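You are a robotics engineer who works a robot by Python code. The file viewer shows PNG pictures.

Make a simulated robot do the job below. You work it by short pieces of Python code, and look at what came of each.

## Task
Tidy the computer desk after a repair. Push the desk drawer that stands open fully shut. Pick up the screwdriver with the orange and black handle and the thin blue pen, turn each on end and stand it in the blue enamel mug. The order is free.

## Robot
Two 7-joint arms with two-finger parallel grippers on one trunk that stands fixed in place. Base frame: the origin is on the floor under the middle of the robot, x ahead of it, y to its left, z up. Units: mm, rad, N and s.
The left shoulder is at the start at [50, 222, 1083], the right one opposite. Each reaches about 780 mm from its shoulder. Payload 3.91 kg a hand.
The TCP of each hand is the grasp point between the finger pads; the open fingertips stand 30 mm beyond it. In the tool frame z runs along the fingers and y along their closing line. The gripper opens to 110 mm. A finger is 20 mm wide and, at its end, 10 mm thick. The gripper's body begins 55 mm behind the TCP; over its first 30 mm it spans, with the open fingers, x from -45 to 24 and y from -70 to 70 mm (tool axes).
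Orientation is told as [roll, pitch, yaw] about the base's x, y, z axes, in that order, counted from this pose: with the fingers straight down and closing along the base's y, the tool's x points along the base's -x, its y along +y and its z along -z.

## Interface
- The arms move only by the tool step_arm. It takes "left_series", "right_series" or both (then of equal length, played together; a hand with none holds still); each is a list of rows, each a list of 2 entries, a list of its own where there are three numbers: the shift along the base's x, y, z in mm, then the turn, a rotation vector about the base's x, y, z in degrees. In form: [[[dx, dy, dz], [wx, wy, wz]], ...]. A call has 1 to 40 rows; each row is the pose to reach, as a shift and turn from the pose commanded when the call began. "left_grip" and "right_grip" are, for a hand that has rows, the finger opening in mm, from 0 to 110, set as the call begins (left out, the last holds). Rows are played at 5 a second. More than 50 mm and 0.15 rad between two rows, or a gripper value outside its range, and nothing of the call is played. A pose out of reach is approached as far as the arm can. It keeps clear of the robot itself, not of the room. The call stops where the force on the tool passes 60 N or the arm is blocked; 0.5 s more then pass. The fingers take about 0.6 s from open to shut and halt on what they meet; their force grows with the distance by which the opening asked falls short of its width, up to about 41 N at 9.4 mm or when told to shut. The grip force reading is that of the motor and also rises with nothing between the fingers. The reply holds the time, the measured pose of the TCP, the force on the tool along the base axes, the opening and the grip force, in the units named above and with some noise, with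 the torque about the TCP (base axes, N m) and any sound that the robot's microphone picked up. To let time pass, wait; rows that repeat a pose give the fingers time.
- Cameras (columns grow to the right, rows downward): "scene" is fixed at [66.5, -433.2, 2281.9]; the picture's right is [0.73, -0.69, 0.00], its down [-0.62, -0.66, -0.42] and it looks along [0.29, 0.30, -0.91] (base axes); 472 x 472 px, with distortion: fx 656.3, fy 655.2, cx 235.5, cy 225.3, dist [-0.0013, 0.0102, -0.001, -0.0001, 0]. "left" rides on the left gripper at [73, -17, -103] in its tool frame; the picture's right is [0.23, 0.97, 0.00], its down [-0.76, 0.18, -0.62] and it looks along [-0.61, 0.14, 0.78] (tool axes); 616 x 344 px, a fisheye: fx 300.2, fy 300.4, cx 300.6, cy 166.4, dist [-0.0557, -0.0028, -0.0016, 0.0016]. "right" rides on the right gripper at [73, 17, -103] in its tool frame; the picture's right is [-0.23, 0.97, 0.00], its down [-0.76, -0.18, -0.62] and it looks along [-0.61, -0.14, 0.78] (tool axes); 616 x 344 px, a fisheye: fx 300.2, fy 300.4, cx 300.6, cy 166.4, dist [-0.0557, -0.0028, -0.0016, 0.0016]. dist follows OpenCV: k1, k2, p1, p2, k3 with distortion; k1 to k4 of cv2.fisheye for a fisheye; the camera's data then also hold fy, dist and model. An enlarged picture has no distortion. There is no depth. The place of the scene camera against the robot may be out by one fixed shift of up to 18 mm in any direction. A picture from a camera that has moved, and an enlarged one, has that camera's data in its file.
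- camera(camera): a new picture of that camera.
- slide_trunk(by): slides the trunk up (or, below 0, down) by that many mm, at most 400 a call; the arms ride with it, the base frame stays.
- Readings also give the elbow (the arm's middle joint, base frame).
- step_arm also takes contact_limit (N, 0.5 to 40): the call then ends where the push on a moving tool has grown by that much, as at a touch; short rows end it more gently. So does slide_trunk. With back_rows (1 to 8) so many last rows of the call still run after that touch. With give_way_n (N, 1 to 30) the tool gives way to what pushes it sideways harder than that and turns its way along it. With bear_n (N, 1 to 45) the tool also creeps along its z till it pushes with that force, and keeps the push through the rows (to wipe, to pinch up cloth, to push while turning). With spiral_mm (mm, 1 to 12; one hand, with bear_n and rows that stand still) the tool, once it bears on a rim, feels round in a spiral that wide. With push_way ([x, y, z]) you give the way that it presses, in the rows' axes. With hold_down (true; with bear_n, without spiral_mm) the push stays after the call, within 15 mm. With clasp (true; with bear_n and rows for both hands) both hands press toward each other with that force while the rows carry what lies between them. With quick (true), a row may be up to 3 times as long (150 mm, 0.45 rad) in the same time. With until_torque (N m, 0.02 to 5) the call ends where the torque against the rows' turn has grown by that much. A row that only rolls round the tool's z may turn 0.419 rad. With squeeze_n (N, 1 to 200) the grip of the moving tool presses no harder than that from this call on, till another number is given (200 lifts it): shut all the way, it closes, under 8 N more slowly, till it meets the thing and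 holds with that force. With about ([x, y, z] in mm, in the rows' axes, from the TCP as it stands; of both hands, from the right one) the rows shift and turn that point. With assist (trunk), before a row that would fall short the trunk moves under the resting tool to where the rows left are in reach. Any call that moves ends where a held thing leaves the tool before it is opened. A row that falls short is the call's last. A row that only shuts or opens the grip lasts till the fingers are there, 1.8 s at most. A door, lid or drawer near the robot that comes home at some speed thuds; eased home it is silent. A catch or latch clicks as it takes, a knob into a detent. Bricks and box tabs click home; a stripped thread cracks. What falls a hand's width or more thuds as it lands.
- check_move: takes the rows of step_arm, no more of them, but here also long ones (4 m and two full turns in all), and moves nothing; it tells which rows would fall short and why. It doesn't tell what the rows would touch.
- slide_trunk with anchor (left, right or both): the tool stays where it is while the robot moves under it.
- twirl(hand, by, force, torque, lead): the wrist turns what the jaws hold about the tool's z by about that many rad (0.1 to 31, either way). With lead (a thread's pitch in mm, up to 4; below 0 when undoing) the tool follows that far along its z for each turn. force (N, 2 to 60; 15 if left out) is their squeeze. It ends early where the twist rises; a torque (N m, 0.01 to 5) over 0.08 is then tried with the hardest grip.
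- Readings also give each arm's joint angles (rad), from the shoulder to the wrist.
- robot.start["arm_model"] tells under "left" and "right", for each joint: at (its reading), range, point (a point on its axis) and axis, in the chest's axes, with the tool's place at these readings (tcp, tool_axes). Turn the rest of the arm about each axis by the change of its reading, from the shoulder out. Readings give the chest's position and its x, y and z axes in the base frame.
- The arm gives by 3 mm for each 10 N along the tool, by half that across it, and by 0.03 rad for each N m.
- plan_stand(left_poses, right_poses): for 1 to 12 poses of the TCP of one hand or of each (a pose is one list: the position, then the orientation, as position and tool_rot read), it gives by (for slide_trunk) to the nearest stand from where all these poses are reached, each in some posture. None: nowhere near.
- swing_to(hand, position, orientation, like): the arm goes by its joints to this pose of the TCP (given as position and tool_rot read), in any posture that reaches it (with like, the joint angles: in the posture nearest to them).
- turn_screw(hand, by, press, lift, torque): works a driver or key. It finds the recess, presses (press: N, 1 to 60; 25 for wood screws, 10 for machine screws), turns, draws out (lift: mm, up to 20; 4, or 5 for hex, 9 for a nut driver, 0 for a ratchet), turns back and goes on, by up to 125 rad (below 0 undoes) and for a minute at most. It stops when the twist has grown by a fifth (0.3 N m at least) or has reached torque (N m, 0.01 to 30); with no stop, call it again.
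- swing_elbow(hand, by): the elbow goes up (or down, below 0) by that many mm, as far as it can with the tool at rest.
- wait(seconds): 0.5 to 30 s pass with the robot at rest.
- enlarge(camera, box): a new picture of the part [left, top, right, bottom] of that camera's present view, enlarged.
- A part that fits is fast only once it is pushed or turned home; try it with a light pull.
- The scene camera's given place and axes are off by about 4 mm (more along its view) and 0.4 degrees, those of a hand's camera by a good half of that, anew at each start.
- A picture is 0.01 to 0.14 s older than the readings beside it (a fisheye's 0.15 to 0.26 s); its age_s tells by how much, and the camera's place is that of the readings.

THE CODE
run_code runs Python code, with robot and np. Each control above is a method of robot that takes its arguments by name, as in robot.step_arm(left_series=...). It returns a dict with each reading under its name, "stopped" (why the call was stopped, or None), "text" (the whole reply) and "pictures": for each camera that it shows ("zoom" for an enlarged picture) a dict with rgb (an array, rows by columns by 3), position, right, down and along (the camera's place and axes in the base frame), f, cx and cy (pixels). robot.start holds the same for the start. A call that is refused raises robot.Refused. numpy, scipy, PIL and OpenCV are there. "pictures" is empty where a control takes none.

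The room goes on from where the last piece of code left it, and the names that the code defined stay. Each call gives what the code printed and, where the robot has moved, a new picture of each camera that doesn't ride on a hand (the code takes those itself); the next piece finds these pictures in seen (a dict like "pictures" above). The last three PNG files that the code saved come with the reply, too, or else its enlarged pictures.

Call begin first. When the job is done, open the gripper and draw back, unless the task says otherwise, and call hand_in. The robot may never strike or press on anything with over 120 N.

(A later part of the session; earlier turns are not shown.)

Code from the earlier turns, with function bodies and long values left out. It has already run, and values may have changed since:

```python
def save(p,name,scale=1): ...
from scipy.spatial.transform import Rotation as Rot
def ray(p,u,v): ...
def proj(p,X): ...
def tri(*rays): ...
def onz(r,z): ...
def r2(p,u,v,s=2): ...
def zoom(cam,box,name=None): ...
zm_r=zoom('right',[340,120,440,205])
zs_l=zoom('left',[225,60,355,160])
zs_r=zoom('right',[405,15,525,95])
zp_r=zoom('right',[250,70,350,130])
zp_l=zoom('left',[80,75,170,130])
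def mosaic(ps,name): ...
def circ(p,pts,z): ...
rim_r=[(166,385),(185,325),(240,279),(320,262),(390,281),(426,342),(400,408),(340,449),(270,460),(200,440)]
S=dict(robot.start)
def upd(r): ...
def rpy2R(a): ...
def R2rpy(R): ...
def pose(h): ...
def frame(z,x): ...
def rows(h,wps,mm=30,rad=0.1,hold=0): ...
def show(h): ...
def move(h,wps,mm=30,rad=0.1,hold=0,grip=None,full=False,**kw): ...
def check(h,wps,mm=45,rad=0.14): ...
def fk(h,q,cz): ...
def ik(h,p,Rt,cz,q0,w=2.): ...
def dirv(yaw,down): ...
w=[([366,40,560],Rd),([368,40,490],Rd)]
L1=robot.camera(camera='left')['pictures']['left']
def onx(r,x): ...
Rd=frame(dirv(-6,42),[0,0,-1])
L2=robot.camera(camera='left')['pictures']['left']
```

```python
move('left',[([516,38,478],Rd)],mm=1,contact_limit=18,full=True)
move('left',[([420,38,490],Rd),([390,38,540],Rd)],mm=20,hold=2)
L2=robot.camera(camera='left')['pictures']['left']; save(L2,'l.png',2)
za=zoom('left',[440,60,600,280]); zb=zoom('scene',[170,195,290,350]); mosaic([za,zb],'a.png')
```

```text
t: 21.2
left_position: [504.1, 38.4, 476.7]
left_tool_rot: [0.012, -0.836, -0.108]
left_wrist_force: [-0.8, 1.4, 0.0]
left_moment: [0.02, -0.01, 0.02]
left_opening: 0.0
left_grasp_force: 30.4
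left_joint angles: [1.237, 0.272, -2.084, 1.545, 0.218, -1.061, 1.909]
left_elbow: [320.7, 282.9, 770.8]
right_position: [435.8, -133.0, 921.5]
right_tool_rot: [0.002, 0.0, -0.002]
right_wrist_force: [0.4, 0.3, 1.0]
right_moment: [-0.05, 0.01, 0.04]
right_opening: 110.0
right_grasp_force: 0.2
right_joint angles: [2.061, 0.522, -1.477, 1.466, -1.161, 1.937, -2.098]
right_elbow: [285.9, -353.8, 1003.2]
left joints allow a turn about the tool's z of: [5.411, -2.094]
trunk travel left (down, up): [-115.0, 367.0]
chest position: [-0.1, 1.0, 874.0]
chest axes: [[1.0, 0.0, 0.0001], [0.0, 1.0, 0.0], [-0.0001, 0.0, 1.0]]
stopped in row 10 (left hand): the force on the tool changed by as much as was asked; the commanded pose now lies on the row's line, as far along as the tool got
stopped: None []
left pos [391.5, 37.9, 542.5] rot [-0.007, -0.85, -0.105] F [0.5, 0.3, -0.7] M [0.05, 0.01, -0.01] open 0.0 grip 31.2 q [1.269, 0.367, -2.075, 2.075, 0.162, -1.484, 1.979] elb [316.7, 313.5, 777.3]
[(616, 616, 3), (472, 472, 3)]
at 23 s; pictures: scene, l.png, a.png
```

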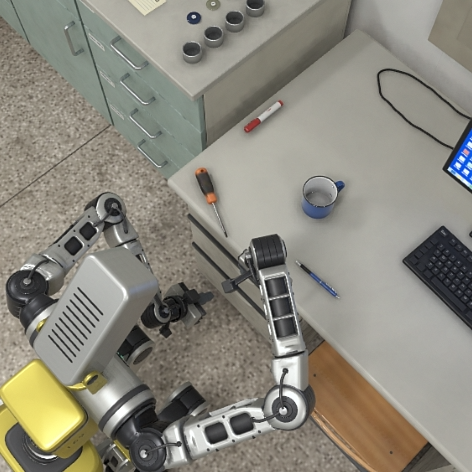

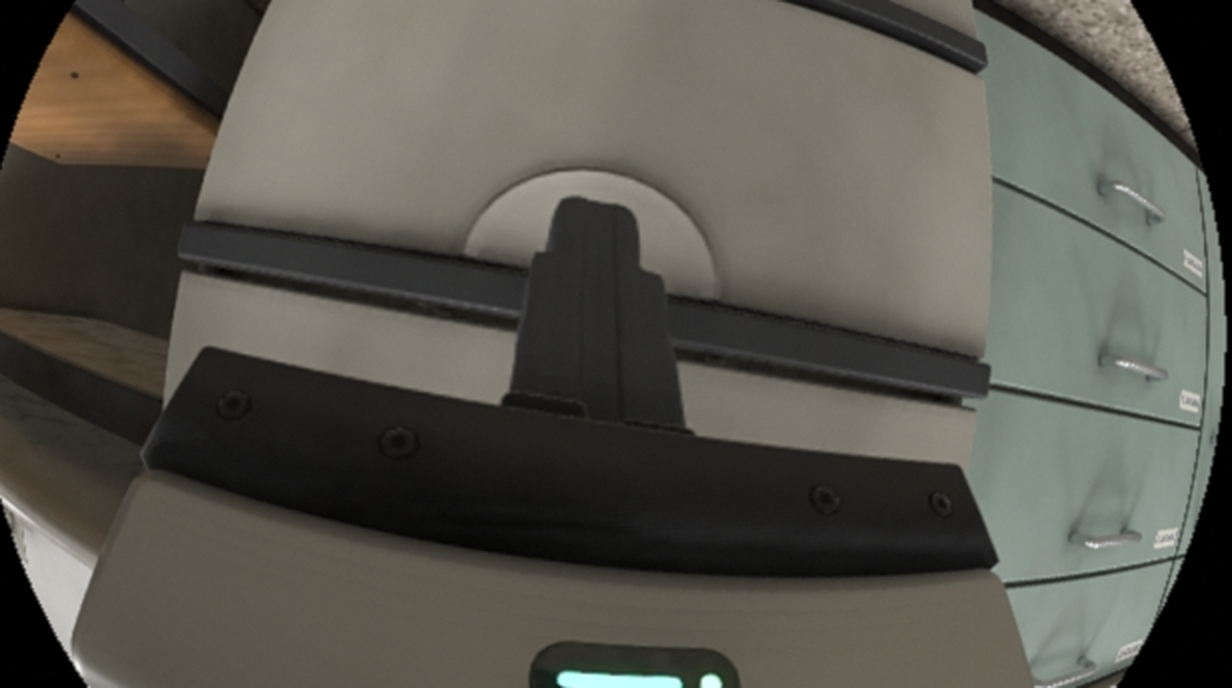

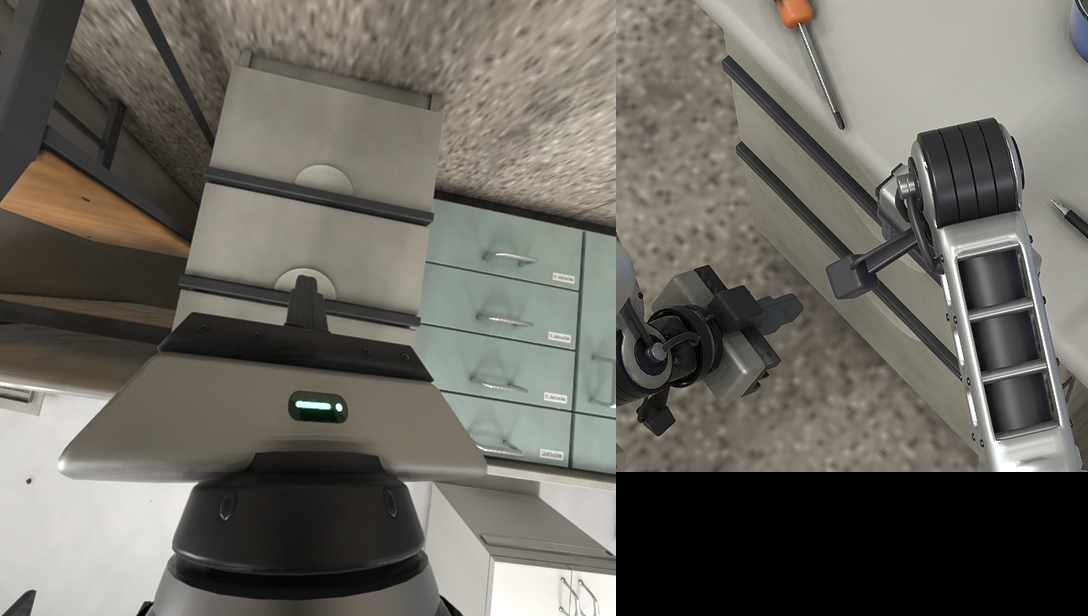

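```python
move('left',[([375,60,650],frame(dirv(-10,55),[-1,0,0])),([385,100,780],frame(dirv(-10,72),[-1,0,0]))],hold=1)
upd(robot.slide_trunk(by=110)); show('left'); print(S['chest position'])
def path_ik(h,wps,cz,q,p0=None,R0_=None,verbose=True):
    p,Rr,_=fk(h,q,cz)
    for t,Q in wps:
        t=np.array(t,float); w=Rot.from_matrix(Q@Rr.T).as_rotvec(); n=max(1,int(max(np.linalg.norm(t-p)/30,np.linalg.norm(w)/.12))); emax=0
        for i in range(1,n+1):
            q,e=ik(h,p+(t-p)*i/n,Rot.from_rotvec(w*i/n).as_matrix()@Rr,cz,q,w=5); emax=max(emax,e)
        p,Rr=t,Q
        if verbose: print('  ',t,q.round(2),round(emax,1),fk(h,q,cz)[2][[3,5]].round().tolist())
    return q
a=np.array([.378,.926,0]); th=np.radians(18); Z=np.array([0,0,1.])
for sgn in (-1,1):
    Rg=frame(-Z*np.cos(th)+a*np.sin(th),sgn*a); Rf=frame(dirv(-20,18),-sgn*Z)
    print('sgn',sgn)
    path_ik('left',[([545,165,900],Rg),([545,165,778],Rg),([560,150,980],Rg),([660,20,1000],Rf),([720,-27,960],Rf),([720,-27,850],Rf)],984,np.array(S['left_joint angles']))
```

```text
stopped: None []
left pos [386.1, 100.4, 777.5] rot [-0.063, -0.306, 0.014] F [0.0, 0.4, 0.5] M [0.04, 0.01, 0.01] open 0.0 grip 31.1 q [1.761, 0.688, -1.47, 2.162, 1.518, -1.587, 1.482] elb [288.3, 397.1, 926.5]
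left pos [385.1, 101.7, 886.0] rot [-0.06, -0.306, 0.016] F [-0.5, 1.0, 1.1] M [0.0, 0.01, 0.03] open 0.0 grip 30.7 q [1.777, 0.688, -1.477, 2.161, 1.529, -1.581, 1.484] elb [287.0, 395.9, 1036.6]
[-0.2, 0.4, 982.8]
sgn -1
   [545. 165. 900.] [ 1.8   0.4  -1.62  1.27  1.48 -1.82  2.01] 0.0 [[325.0, 318.0, 1047.0], [523.0, 111.0, 1081.0]]
   [545. 165. 778.] [ 1.6   0.41 -1.71  1.32  1.36 -1.62  2.1 ] 0.0 [[330.0, 324.0, 990.0], [523.0, 111.0, 959.0]]
   [560. 150. 980.] [ 1.92  0.25 -1.58  0.99  1.51 -1.93  1.86] 0.0 [[325.0, 276.0, 1085.0], [538.0, 96.0, 1161.0]]
   [ 660.   20. 1000.] [ 0.99 -0.35 -0.03  1.43  0.   -1.2   2.95] 10.7 [[295.0, 119.0, 849.0], [493.0, 91.0, 1057.0]]
   [720. -27. 960.] [ 1.12 -0.35 -0.02  0.98  0.04 -0.87  2.95] 21.2 [[310.0, 119.0, 880.0], [557.0, 55.0, 1015.0]]
   [720. -27. 850.] [ 0.92 -0.35 -0.05  0.95  0.01 -0.65  2.95] 17.7 [[284.0, 119.0, 831.0], [553.0, 45.0, 907.0]]
sgn 1
   [545. 165. 900.] [ 1.81  0.39 -1.64  1.27  1.49 -1.8  -1.13] 0.0 [[325.0, 318.0, 1050.0], [523.0, 111.0, 1081.0]]
   [545. 165. 778.] [ 1.61  0.41 -1.73  1.32  1.37 -1.6  -1.04] 0.0 [[331.0, 323.0, 993.0], [523.0, 111.0, 959.0]]
   [560. 150. 980.] [ 1.93  0.25 -1.6   0.99  1.53 -1.92 -1.28] 0.0 [[325.0, 276.0, 1087.0], [538.0, 96.0, 1161.0]]
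   [ 660.   20. 1000.] [ 1.54  0.37 -1.28  1.43  0.61 -0.91  0.9 ] 0.1 [[334.0, 312.0, 981.0], [490.0, 82.0, 1059.0]]
   [720. -27. 960.] [ 1.51  0.11 -1.32  0.98  0.59 -0.7   0.83] 0.1 [[348.0, 235.0, 972.0], [550.0, 35.0, 1019.0]]
   [720. -27. 850.] [ 1.31  0.1  -1.33  0.95  0.31 -0.56  1.  ] 0.0 [[339.0, 232.0, 911.0], [550.0, 35.0, 909.0]]
at 28 s; pictures: scene
```

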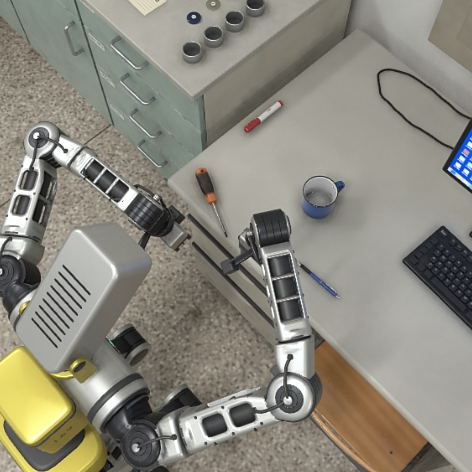

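```python
move('right',[([450,-230,1030],None)],hold=0)
th=np.radians(20)
Rg=frame(-Z*np.cos(th)+a*np.sin(th),a)
w=[([450,140,920],frame(-Z,[-.3,1,0])),(np.array([545,165,778])-Rg[:,2]*110,Rg)]
check('left',w)
move('left',w,grip=70,hold=2)
L3=robot.camera(camera='left')['pictures']['left']; save(L3,'l.png',2)
R3=robot.camera(camera='right')['pictures']['right']; save(R3,'r.png',2)
```

```text
stopped: None []
right pos [449.1, -232.2, 1030.2] rot [0.004, 0.0, 0.0] F [-0.6, -0.2, 0.8] M [-0.02, -0.02, 0.0] open 110.0 grip 0.1 q [2.243, 0.719, -1.78, 1.445, -1.096, 1.869, -2.396] elb [236.8, -403.5, 1128.5]
every row is in reach
stopped: None []
left pos [533.0, 128.9, 881.3] rot [0.002, 0.35, -1.959] F [0.4, -0.1, -1.0] M [0.01, -0.03, -0.01] open 70.3 grip 0.1 q [1.785, 0.323, -1.653, 1.314, 1.475, -1.801, -1.012] elb [332.2, 297.9, 1044.8]
at 34 s; pictures: scene, l.png, r.png
```

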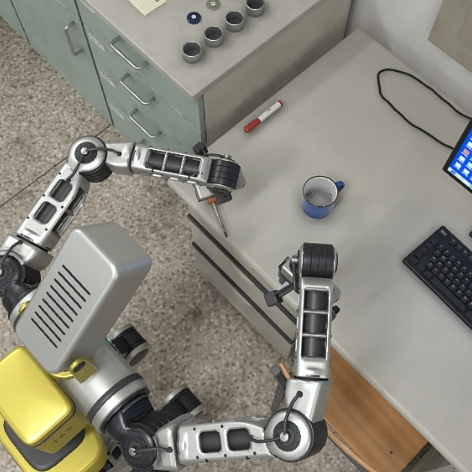

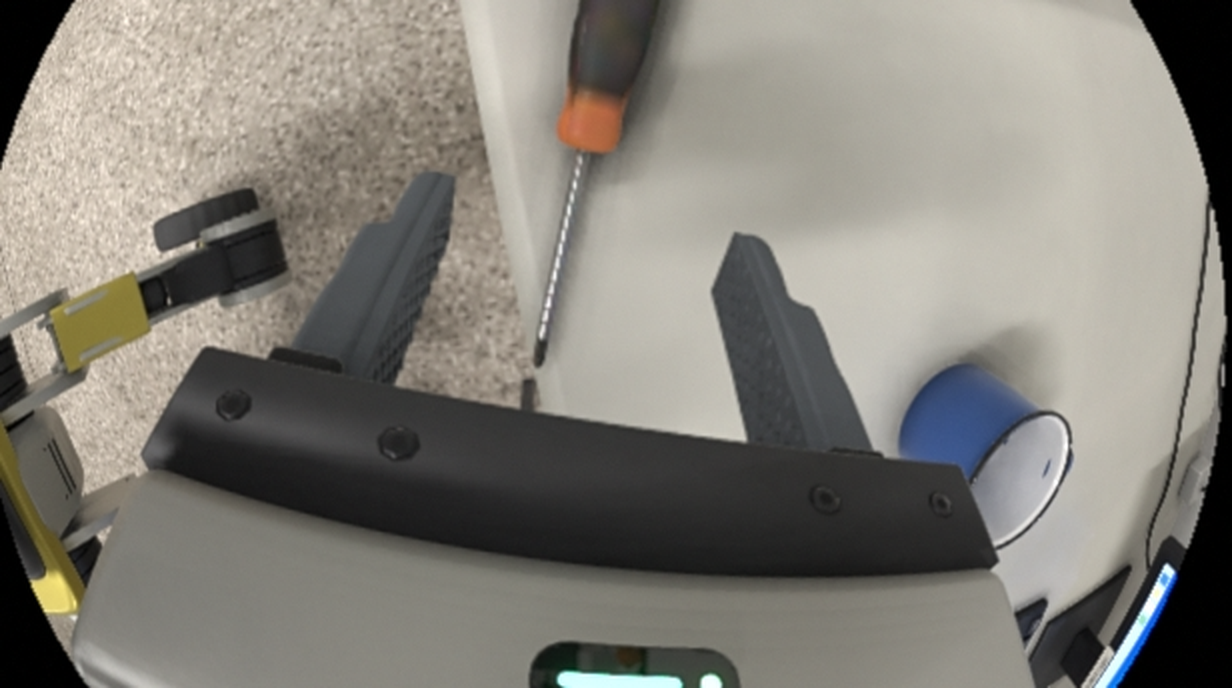

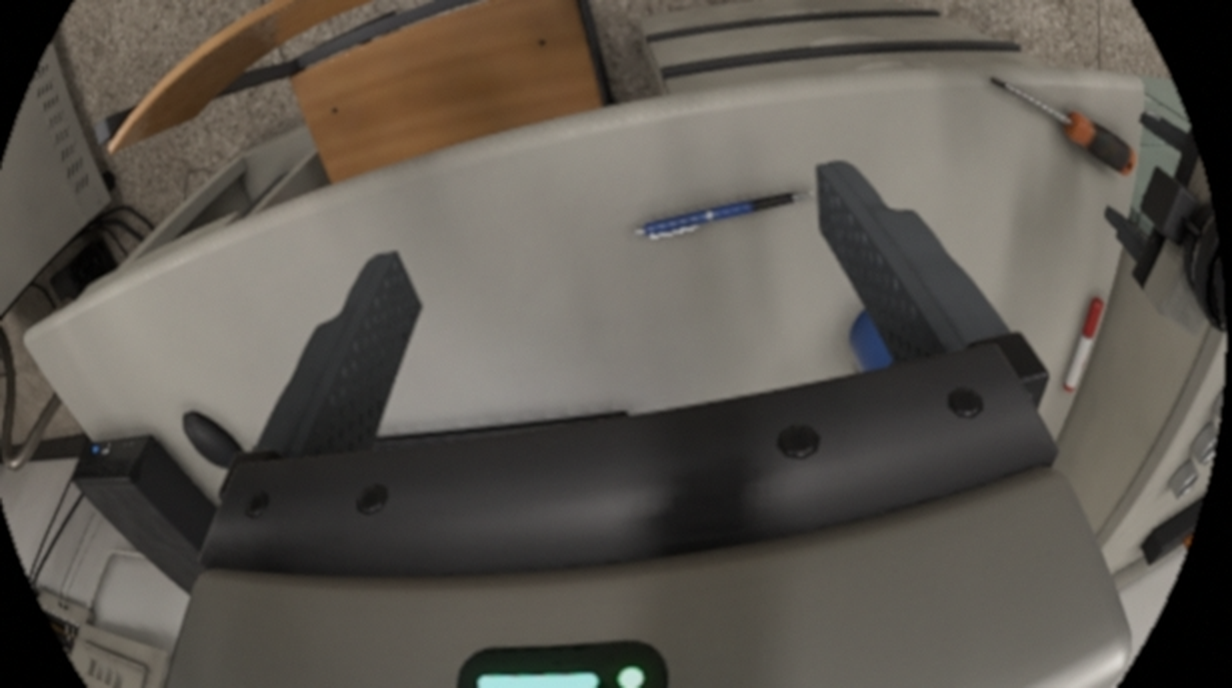

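```python
zs3=zoom('left',[215,-20,395,160]) if False else zoom('left',[225,0,375,110])
zt3=zoom('left',[230,70,330,190])
zm3=zoom('left',[440,175,550,285])
zsr3=zoom('right',[490,25,575,95])
zp3=zoom('right',[310,80,415,135])
mosaic([zs3,zt3],'a.png'); mosaic([zm3,zsr3,zp3],'b.png')
```

```text
[(616, 616, 3), (616, 616, 3)]
[(616, 616, 3), (616, 616, 3), (616, 616, 3)]
at 34 s; pictures: a.png, b.png
```

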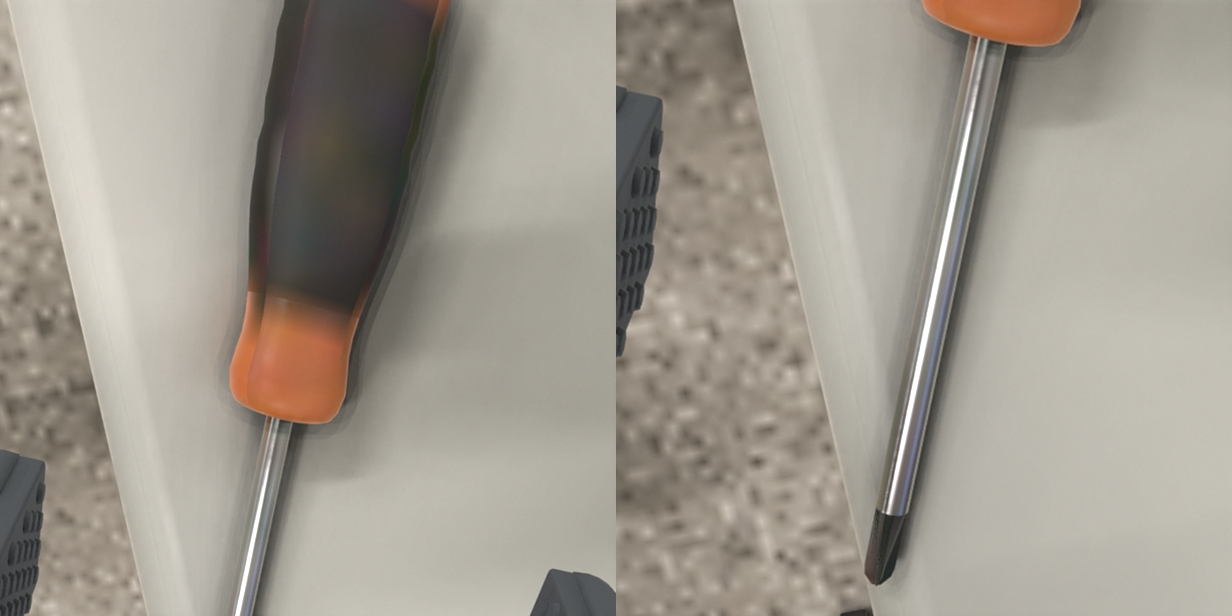

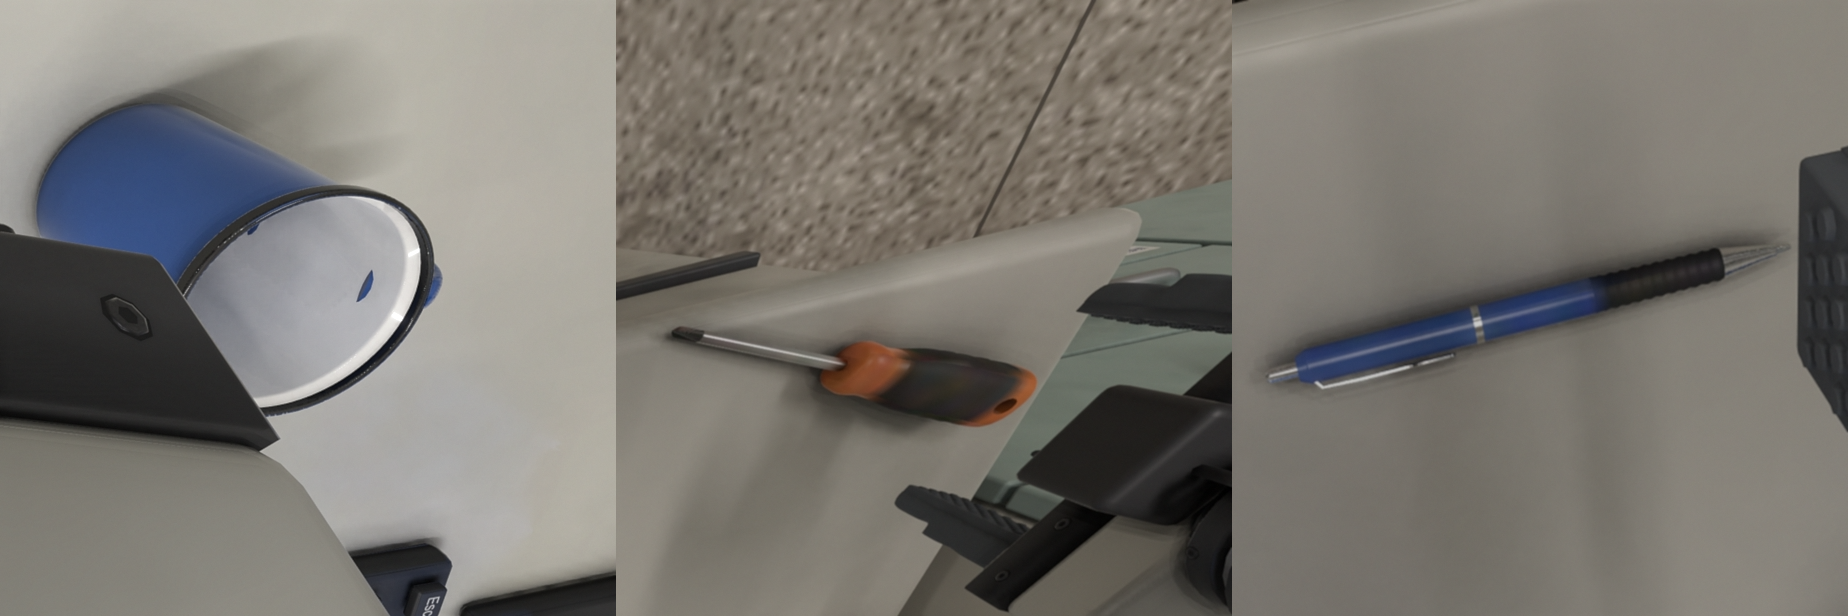

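```python
print('tip',tri(ray(zs_l,63,162),ray(zt3,876-616,584)),tri(ray(zs_l,63,162),ray(zs_r,686-616,315),ray(zt3,876-616,584),ray(zsr3,671-616,331)))
print('black',tri(ray(zs_l,103,187),ray(zt3,892-616,512)),tri(ray(zs_l,103,187),ray(zs_r,713-616,319),ray(zt3,892-616,512),ray(zsr3,701-616,338)))
print('neck',tri(ray(zs_l,301,321),ray(zs_r,856-616,346),ray(zsr3,843-616,364)))
for nm,l,r_ in [('flange',(230,375),(346,395)),('waist',(245,318),(352,337)),('mid',(250,220),(393,245)),('thick',(266,95),(424,120)),('top',(285,0),(447,22)),('shaft',(266,417),(293,421))]:
    p1,p2=onz(ray(zs3,*l),763),onz(ray(zs3,*r_),763); print(nm,(p1+p2)/2,np.linalg.norm(p1-p2).round(1))
rim3=[(186,285),(225,233),(280,201),(345,188),(405,207),(429,262),(400,335),(340,385),(275,410)]
for zz in (815,820,825,830,835): print(zz,circ(zm3,rim3,zz),circ(zm_r,rim_r,zz))
for zz in (745,750,755): print(zz,circ(zm3,[(38,200),(50,165),(80,131),(120,108),(150,102)],zz))
print('pen click',tri(ray(zp_r,85,364),ray(zp_l,764-616,307),ray(zp3,1268-1232,378)))
print('pen ring',tri(ray(zp_r,266,317),ray(zp_l,911-616,329),ray(zp3,1477-1232,324)))
print('pen tip',tri(ray(zp_r,538,247),ray(zp3,1790-1232,246)))
print('sd end', onz(ray(zs_l,505,466),767), onz(ray(zs_r,1033-616,381),767))
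```

```text
tip (array([502.1,  59.8, 742.8]), [3.3, 3.3]) (array([503.3,  61. , 746.6]), [3.8, 2.9, 4.0, 1.1])
black (array([507.9,  74.4, 744. ]), [2.8, 2.8]) (array([509. ,  75.7, 749. ]), [3.8, 2.0, 3.5, 1.8])
neck (array([540.4, 151.9, 756.9]), [1.5, 1.9, 0.7])
flange [542.35 164.2  763.  ] 25.5
waist [546.65 175.2  763.  ] 23.2
mid [554.65 192.45 763.  ] 30.2
thick [563.15 214.05 763.  ] 32.3
top [569.95 229.75 763.  ] 32.2
shaft [539.15 157.65 763.  ] 6.0
815 (array([735.2, -28.6]), np.float64(43.4), np.float64(0.43)) (array([742. , -27.7]), np.float64(43.7), np.float64(0.58))
820 (array([729.7, -23.4]), np.float64(42.2), np.float64(0.39)) (array([737.5, -28.7]), np.float64(43.1), np.float64(0.56))
825 (array([724.2, -18.2]), np.float64(41.1), np.float64(0.4)) (array([732.9, -29.8]), np.float64(42.6), np.float64(0.55))
830 (array([718.6, -13.1]), np.float64(39.9), np.float64(0.39)) (array([728.4, -30.9]), np.float64(42.1), np.float64(0.54))
835 (array([713.1,  -7.9]), np.float64(38.7), np.float64(0.37)) (array([723.9, -31.9]), np.float64(41.5), np.float64(0.55))
745 (array([730.9, -24.1]), np.float64(39.7), np.float64(0.09))
750 (array([726.9, -20.5]), np.float64(39.0), np.float64(0.11))
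755 (array([722.8, -16.5]), np.float64(37.9), np.float64(0.11))
pen click (array([ 587.1, -239.1,  755.8]), [1.2, 0.9, 0.4])
pen ring (array([ 583.8, -182.4,  756.5]), [1.8, 1.3, 0.6])
pen tip (array([587.5, -99.3, 743.2]), [0.6, 0.6])
sd end [577.8 242.  767. ] [581.  250.3 767. ]
at 34 s; pictures: none, as the robot has not moved
```

```python
a=np.array([.371,.929,0]); a/=np.linalg.norm(a)
Rg=frame(-Z*np.cos(th)+a*np.sin(th),a)
G=np.array([544.5,168.5,759])
move('left',[(G-Rg[:,2]*55,Rg)],mm=15,grip=54,hold=2)
L4=robot.camera(camera='left')['pictures']['left']; save(L4,'l.png',2)
zs4=zoom('left',[215,20,395,200])
print(proj(zs4,G),proj(zs4,[503,61,748]),proj(zs4,G+a*50+[0,0,3]))
save(zs4,'a.png')
```

```text
stopped: None []
left pos [535.9, 149.2, 811.4] rot [0.0, 0.349, -1.952] F [0.0, 0.2, 0.0] M [-0.01, 0.04, -0.03] open 54.6 grip 0.0 q [1.691, 0.38, -1.728, 1.365, 1.41, -1.679, -0.986] elb [331.5, 315.3, 1010.0]
[300.7718381  288.47521064] [199.57259405 761.23550768] [365.14589057  -1.63575013]
at 35 s; pictures: scene, l.png, a.png
```

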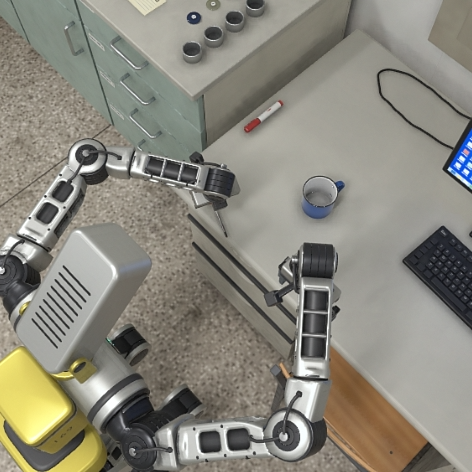

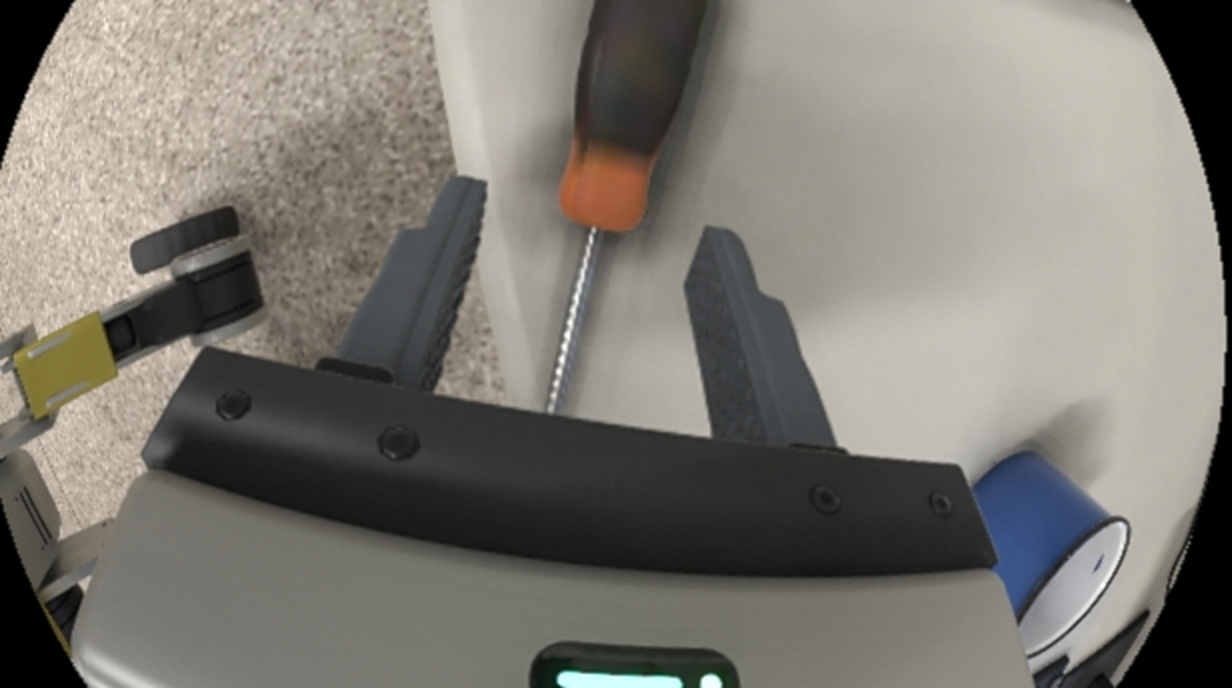

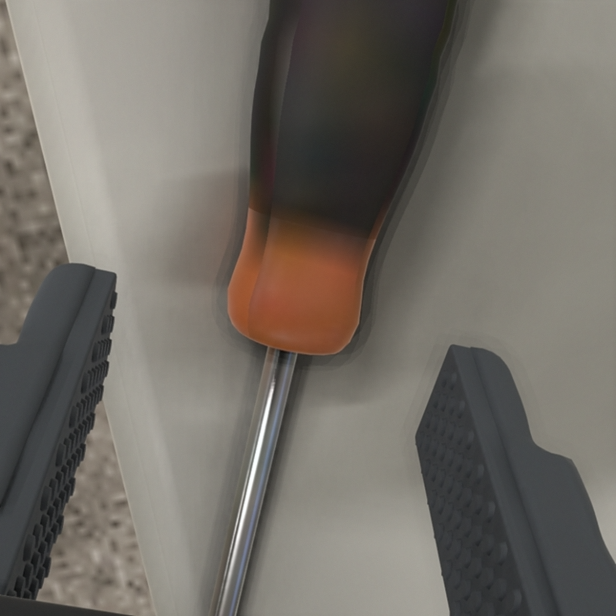

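```python
G=G+2*a
move('left',[(G-Rg[:,2]*34,Rg)],mm=6,contact_limit=4)
move('left',[(G-Rg[:,2]*12,Rg)],mm=1.5,contact_limit=4,full=True)
L5=robot.camera(camera='left')['pictures']['left']; save(L5,'l.png',2)
```

```text
stopped: None []
left pos [541.1, 162.3, 790.9] rot [-0.002, 0.349, -1.952] F [-0.1, 0.0, 0.0] M [0.0, 0.01, -0.02] open 54.6 grip 0.0 q [1.656, 0.4, -1.742, 1.349, 1.381, -1.641, -1.007] elb [332.0, 319.7, 1000.8]
t: 39.9
left_position: [543.5, 166.6, 771.5]
left_tool_rot: [0.0, 0.349, -1.952]
left_wrist_force: [0.3, -0.5, 0.8]
left_moment: [0.02, 0.02, 0.02]
left_opening: 54.6
left_grasp_force: 0.0
left_joint angles: [1.63, 0.401, -1.777, 1.337, 1.368, -1.592, -1.007]
left_elbow: [332.9, 321.2, 994.0]
right_position: [449.0, -232.6, 1030.2]
right_tool_rot: [0.002, 0.0, -0.002]
right_wrist_force: [-0.6, 1.2, 1.2]
right_moment: [0.01, 0.01, 0.0]
right_opening: 110.0
right_grasp_force: 0.1
right_joint angles: [2.243, 0.717, -1.778, 1.442, -1.098, 1.874, -2.396]
right_elbow: [237.8, -400.9, 1127.1]
left joints allow a turn about the tool's z of: [1.92, -4.014]
trunk travel left (down, up): [-225.0, 257.0]
chest position: [-0.7, 0.7, 982.6]
chest axes: [[1.0, 0.0, 0.0001], [0.0, 1.0, 0.0], [-0.0001, 0.0, 1.0]]
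at 40 s; pictures: scene, l.png
```

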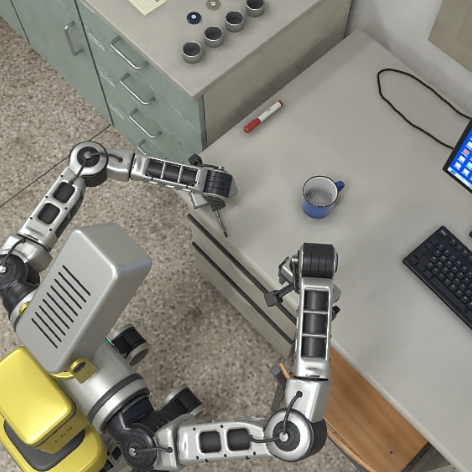

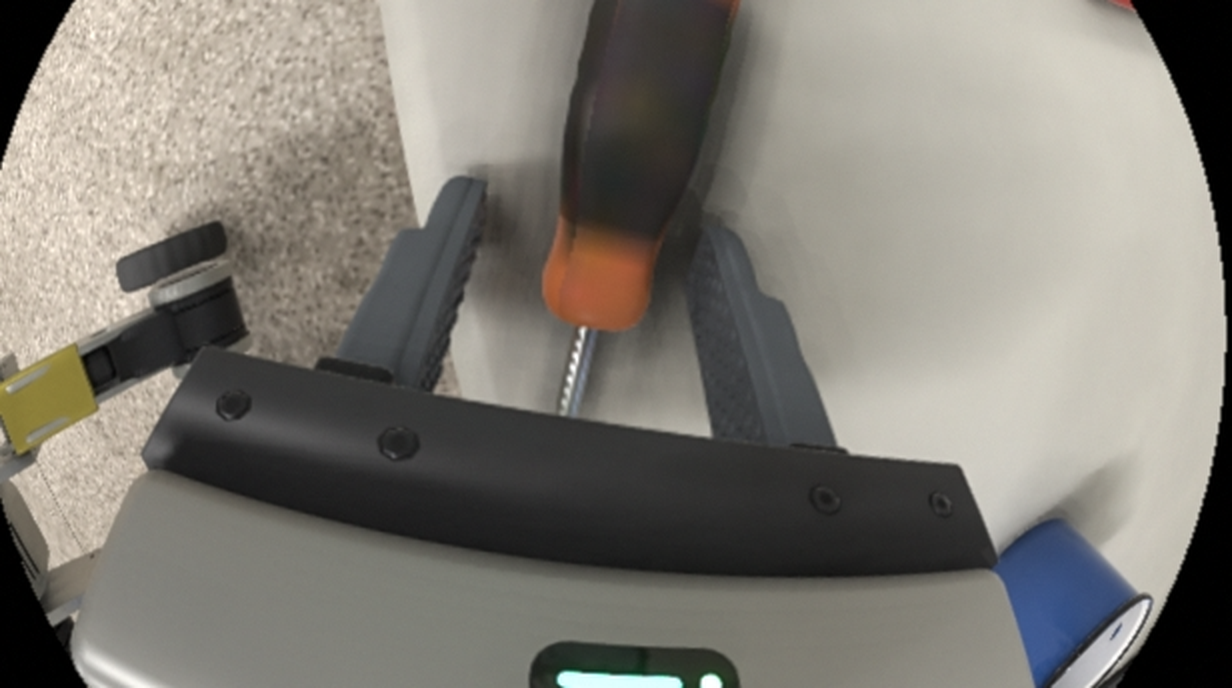

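```python
p,_=pose('left')
move('left',[(p+[0.5,0,-10],Rg)],mm=1,contact_limit=4,full=True)
zs5=zoom('left',[215,40,395,220]); save(zs5,'a.png')
```

```text
t: 41.3
left_position: [543.5, 166.8, 771.5]
left_tool_rot: [0.0, 0.352, -1.942]
left_wrist_force: [-0.8, 0.5, 1.0]
left_moment: [-0.01, 0.03, 0.01]
left_opening: 54.6
left_grasp_force: 0.1
left_joint angles: [1.63, 0.4, -1.775, 1.333, 1.368, -1.595, -1.002]
left_elbow: [332.9, 321.2, 994.0]
right_position: [449.1, -232.6, 1030.2]
right_tool_rot: [0.002, 0.0, -0.002]
right_wrist_force: [0.0, -0.1, 0.3]
right_moment: [-0.02, -0.01, 0.0]
right_opening: 110.0
right_grasp_force: 0.0
right_joint angles: [2.243, 0.717, -1.778, 1.442, -1.098, 1.874, -2.396]
right_elbow: [237.8, -400.9, 1127.1]
left joints allow a turn about the tool's z of: [1.92, -4.014]
trunk travel left (down, up): [-224.0, 258.0]
chest position: [-0.6, 0.7, 982.5]
chest axes: [[1.0, 0.0, 0.0], [0.0, 1.0, 0.0], [0.0, 0.0, 1.0]]
stopped in row 4 (left hand): the force on the tool changed by as much as was asked; the commanded pose now lies on the row's line, as far along as the tool got
at 41 s; pictures: scene, a.png
```

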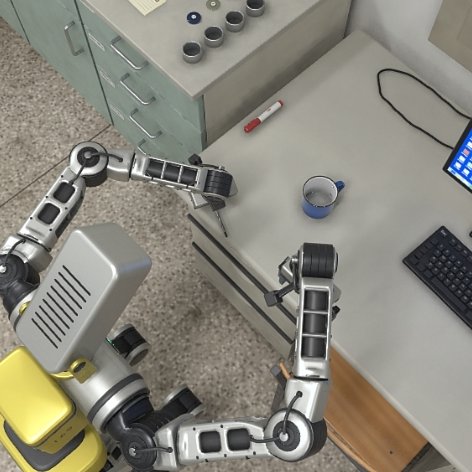

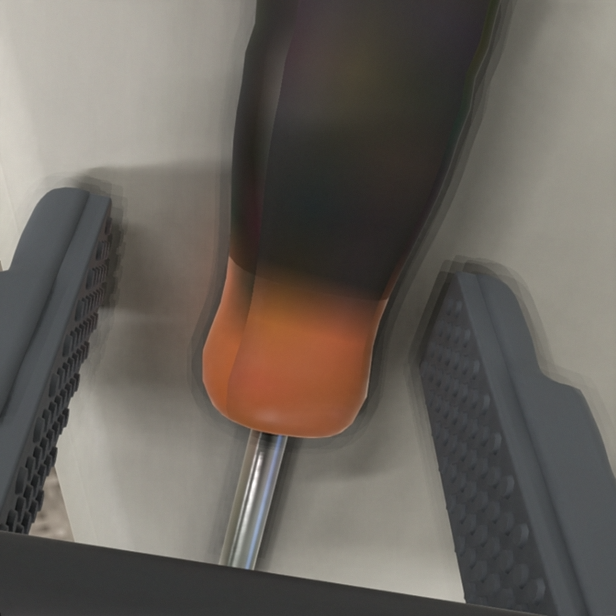

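```python
p,Rr=pose('left')
pts={}
for nm,l,r_ in [('flange',(203,362),(368,392)),('waist',(226,282),(382,314)),('mid',(233,150),(453,180))]:
    p1,p2=onz(ray(zs5,*l),754),onz(ray(zs5,*r_),754); c=(p1+p2)/2; print(nm,c,np.linalg.norm(p1-p2).round(1),(Rr.T@(c-p)).round(1)); pts[nm]=Rr.T@(c-p)
dy=float(np.clip(pts['waist'][1],-4,4))
move('left',[(p+[0,0,2]+Rg[:,1]*dy,Rg)],mm=2,hold=1)
move('left',[(None,None)],grip=0,hold=6,squeeze_n=40)
p,_=pose('left'); Pg=p.copy()
move('left',[(p+[0,0,25],Rg)],mm=5,hold=2)
L6=robot.camera(camera='left')['pictures']['left']; save(L6,'l.png',2)
zr6=zoom('right',[490,20,600,120],'a.png')
```

```text
flange [542.  163.9 754. ] 26.5 [-9.1 -0.3 15.3]
waist [546.75 175.75 754.  ] 24.6 [ 2.9 -0.2 19.7]
mid [555.45 194.05 754.  ] 32.8 [21.9  1.3 26.7]
stopped: None []
left pos [542.8, 166.7, 773.0] rot [0.0, 0.35, -1.951] F [-1.1, 0.2, 1.0] M [0.01, -0.01, -0.01] open 54.6 grip 0.1 q [1.632, 0.403, -1.775, 1.339, 1.368, -1.593, -1.009] elb [331.0, 321.3, 994.4]
stopped: None []
left pos [544.0, 167.4, 772.6] rot [0.002, 0.35, -1.951] F [0.1, 0.3, 1.9] M [-0.02, 0.0, -0.03] open 26.0 grip 41.1 q [1.632, 0.403, -1.773, 1.339, 1.368, -1.595, -1.009] elb [334.3, 320.3, 994.6]
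stopped: None []
left pos [543.2, 166.1, 796.4] rot [0.0, 0.35, -1.951] F [-1.5, 0.1, -0.9] M [0.0, -0.04, 0.0] open 26.0 grip 41.1 q [1.669, 0.408, -1.749, 1.347, 1.389, -1.639, -1.019] elb [328.9, 320.2, 1003.1]
at 45 s; pictures: scene, l.png, a.png
```

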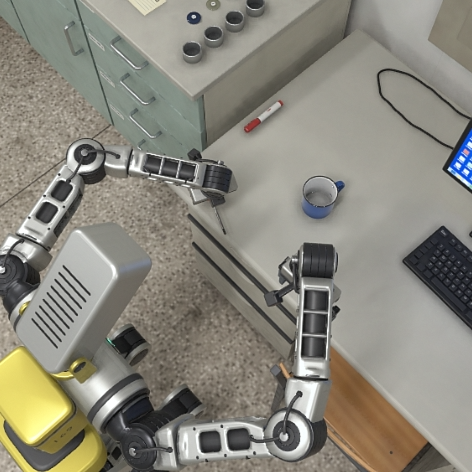

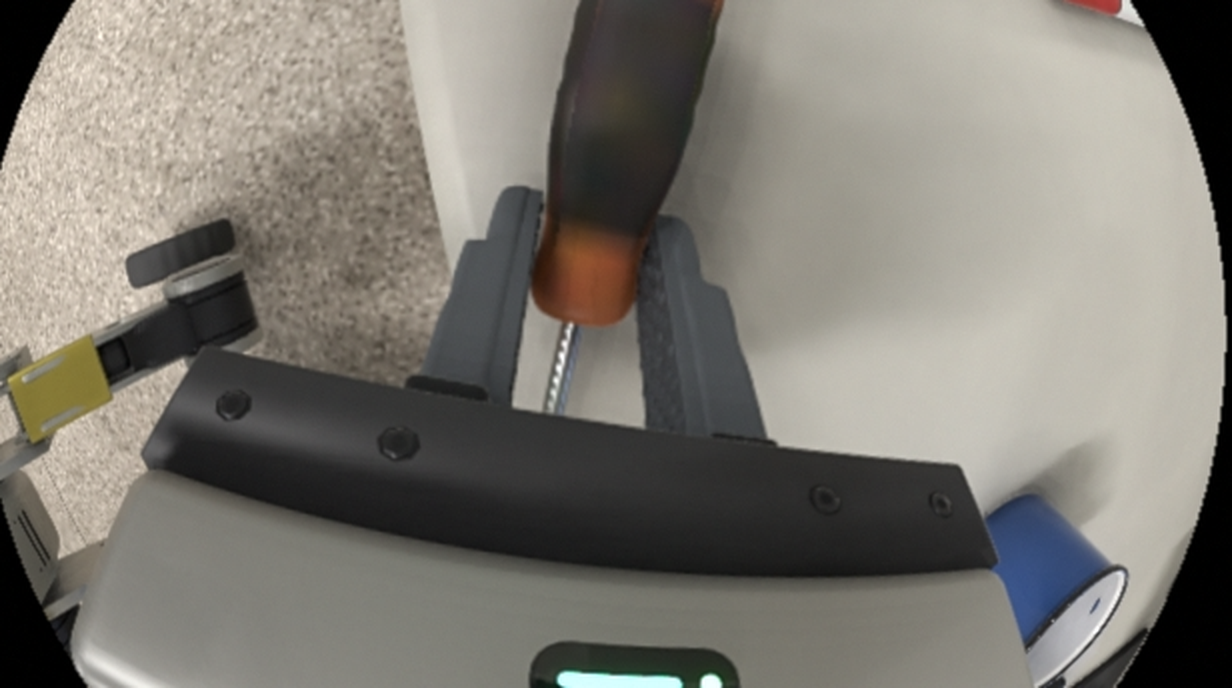

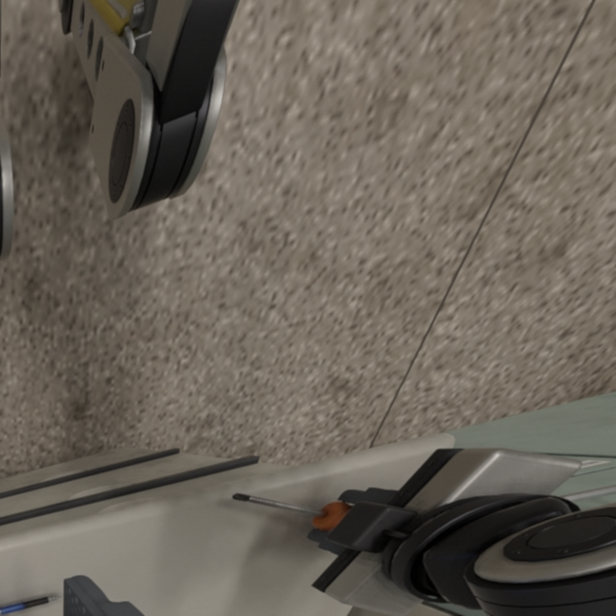

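```python
Rf=frame(dirv(-20,17),-Z)
w=[([550,150,930],Rg),([660,10,990],Rf)]
check('left',w+[([717,-21,950],Rf),([717,-21,835],Rf)])
move('left',w[:1],mm=20)
move('left',w[1:],mm=20,rad=.07,hold=2)
L7=robot.camera(camera='left')['pictures']['left']; save(L7,'l.png',2)
R7=robot.camera(camera='right')['pictures']['right']; save(R7,'r.png',2)
```

```text
every row is in reach
stopped: None []
left pos [550.7, 149.0, 931.8] rot [0.0, 0.35, -1.951] F [-0.5, -0.1, -1.3] M [0.03, 0.01, 0.01] open 26.3 grip 40.9 q [1.874, 0.307, -1.642, 1.164, 1.506, -1.859, -1.155] elb [325.8, 293.7, 1065.3]
stopped: None []
left pos [657.7, 11.0, 988.3] rot [-0.008, -1.285, -0.344] F [-0.5, 0.2, -1.7] M [0.01, 0.02, 0.03] open 26.3 grip 41.1 q [1.553, 0.367, -1.346, 1.443, 0.555, -0.871, 1.002] elb [336.3, 310.6, 982.3]
at 54 s; pictures: scene, l.png, r.png
```

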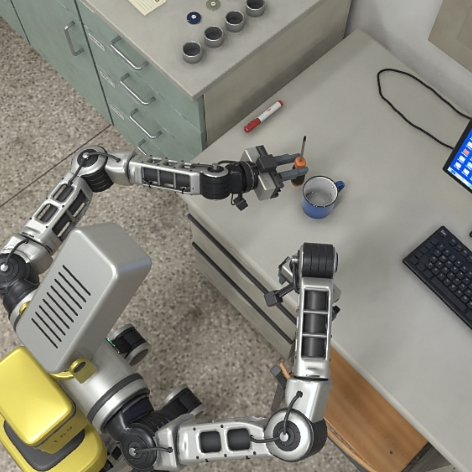

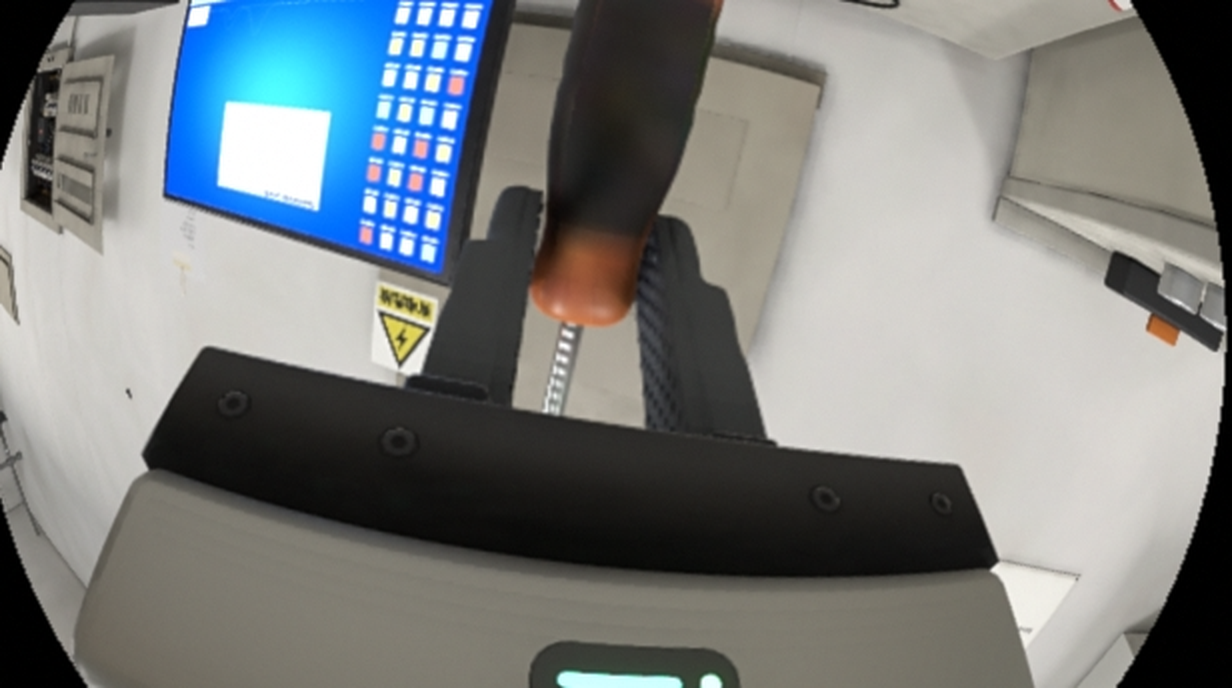

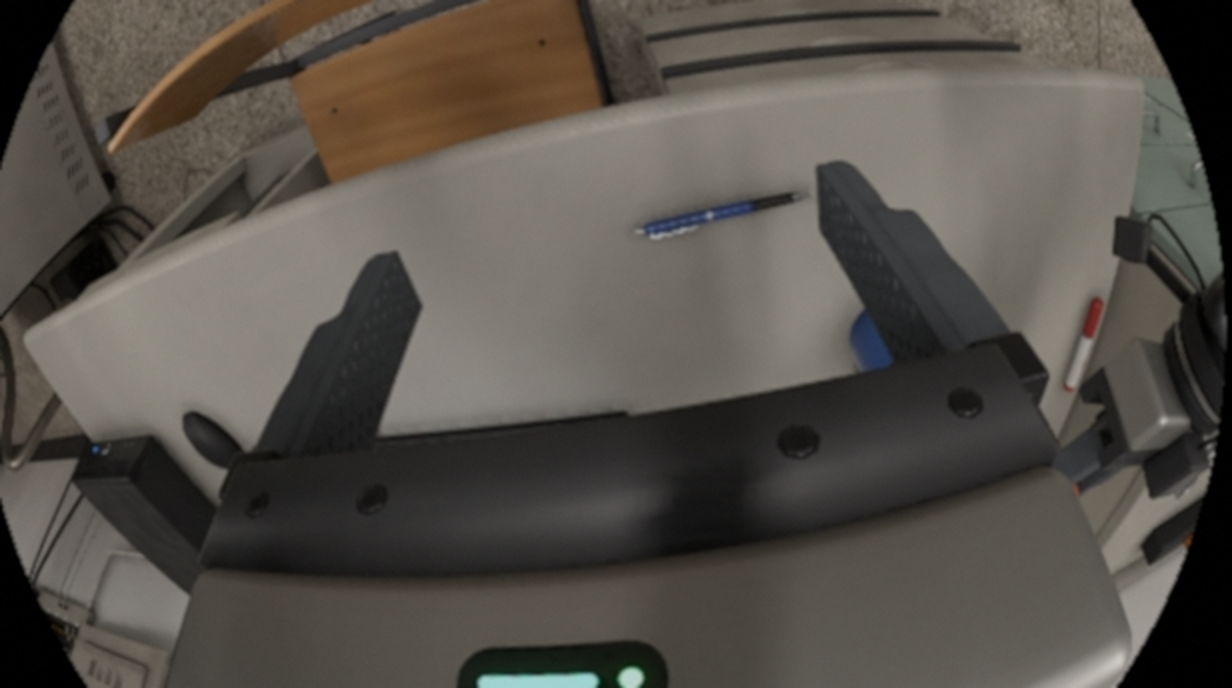

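```python
Rv=frame(dirv(55,48),-Z)
w=[([590,-260,940],Rv)]
check('right',w)
move('right',w,hold=1)
MUG=np.array([735,-27,819.])
gt=np.array([0,0,19.5])
tgt=np.r_[MUG[:2],930]-Rf@gt
move('left',[(tgt,Rf)],mm=15,hold=2)
R8=robot.camera(camera='right')['pictures']['right']; save(R8,'r.png',2)
def zoomat(cam,pic,X,half,name=None):
    u,v=proj(pic,X); H,W=pic['rgb'].shape[:2]
    return zoom(cam,[max(0,u-half),max(0,v-half),min(W,u+half),min(H,v+half)],name)
z8=zoomat('right',R8,[735,-27,880],100)
z8s=zoom('scene',[285,145,360,220])
mosaic([z8,z8s],'a.png')
```

```text
right hand would fall short: row 6, 7, 8, 9 (row 6: joint 7 at its end (1 is at the shoulder); short by 18.0 mm and 0.122 rad; another posture of the arm reaches the last pose; with assist the robot looks for a place from which the rows are in reach)
stopped: None []
right pos [527.6, -245.5, 981.6] rot [0.1, -0.405, 0.495] F [-0.6, 0.7, 0.0] M [-0.02, -0.04, 0.01] open 110.0 grip 0.1 q [1.784, 0.869, -1.307, 1.463, -1.426, 1.593, -3.014] elb [250.7, -437.4, 1029.5]
stopped: None []
left pos [719.7, -21.1, 936.1] rot [0.009, -1.273, -0.36] F [0.2, -0.5, -0.7] M [0.0, 0.0, -0.01] open 26.3 grip 41.0 q [1.487, 0.145, -1.37, 1.025, 0.522, -0.653, 0.925] elb [350.0, 249.6, 961.9]
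[(616, 616, 3), (472, 472, 3)]
at 58 s; pictures: scene, r.png, a.png
```

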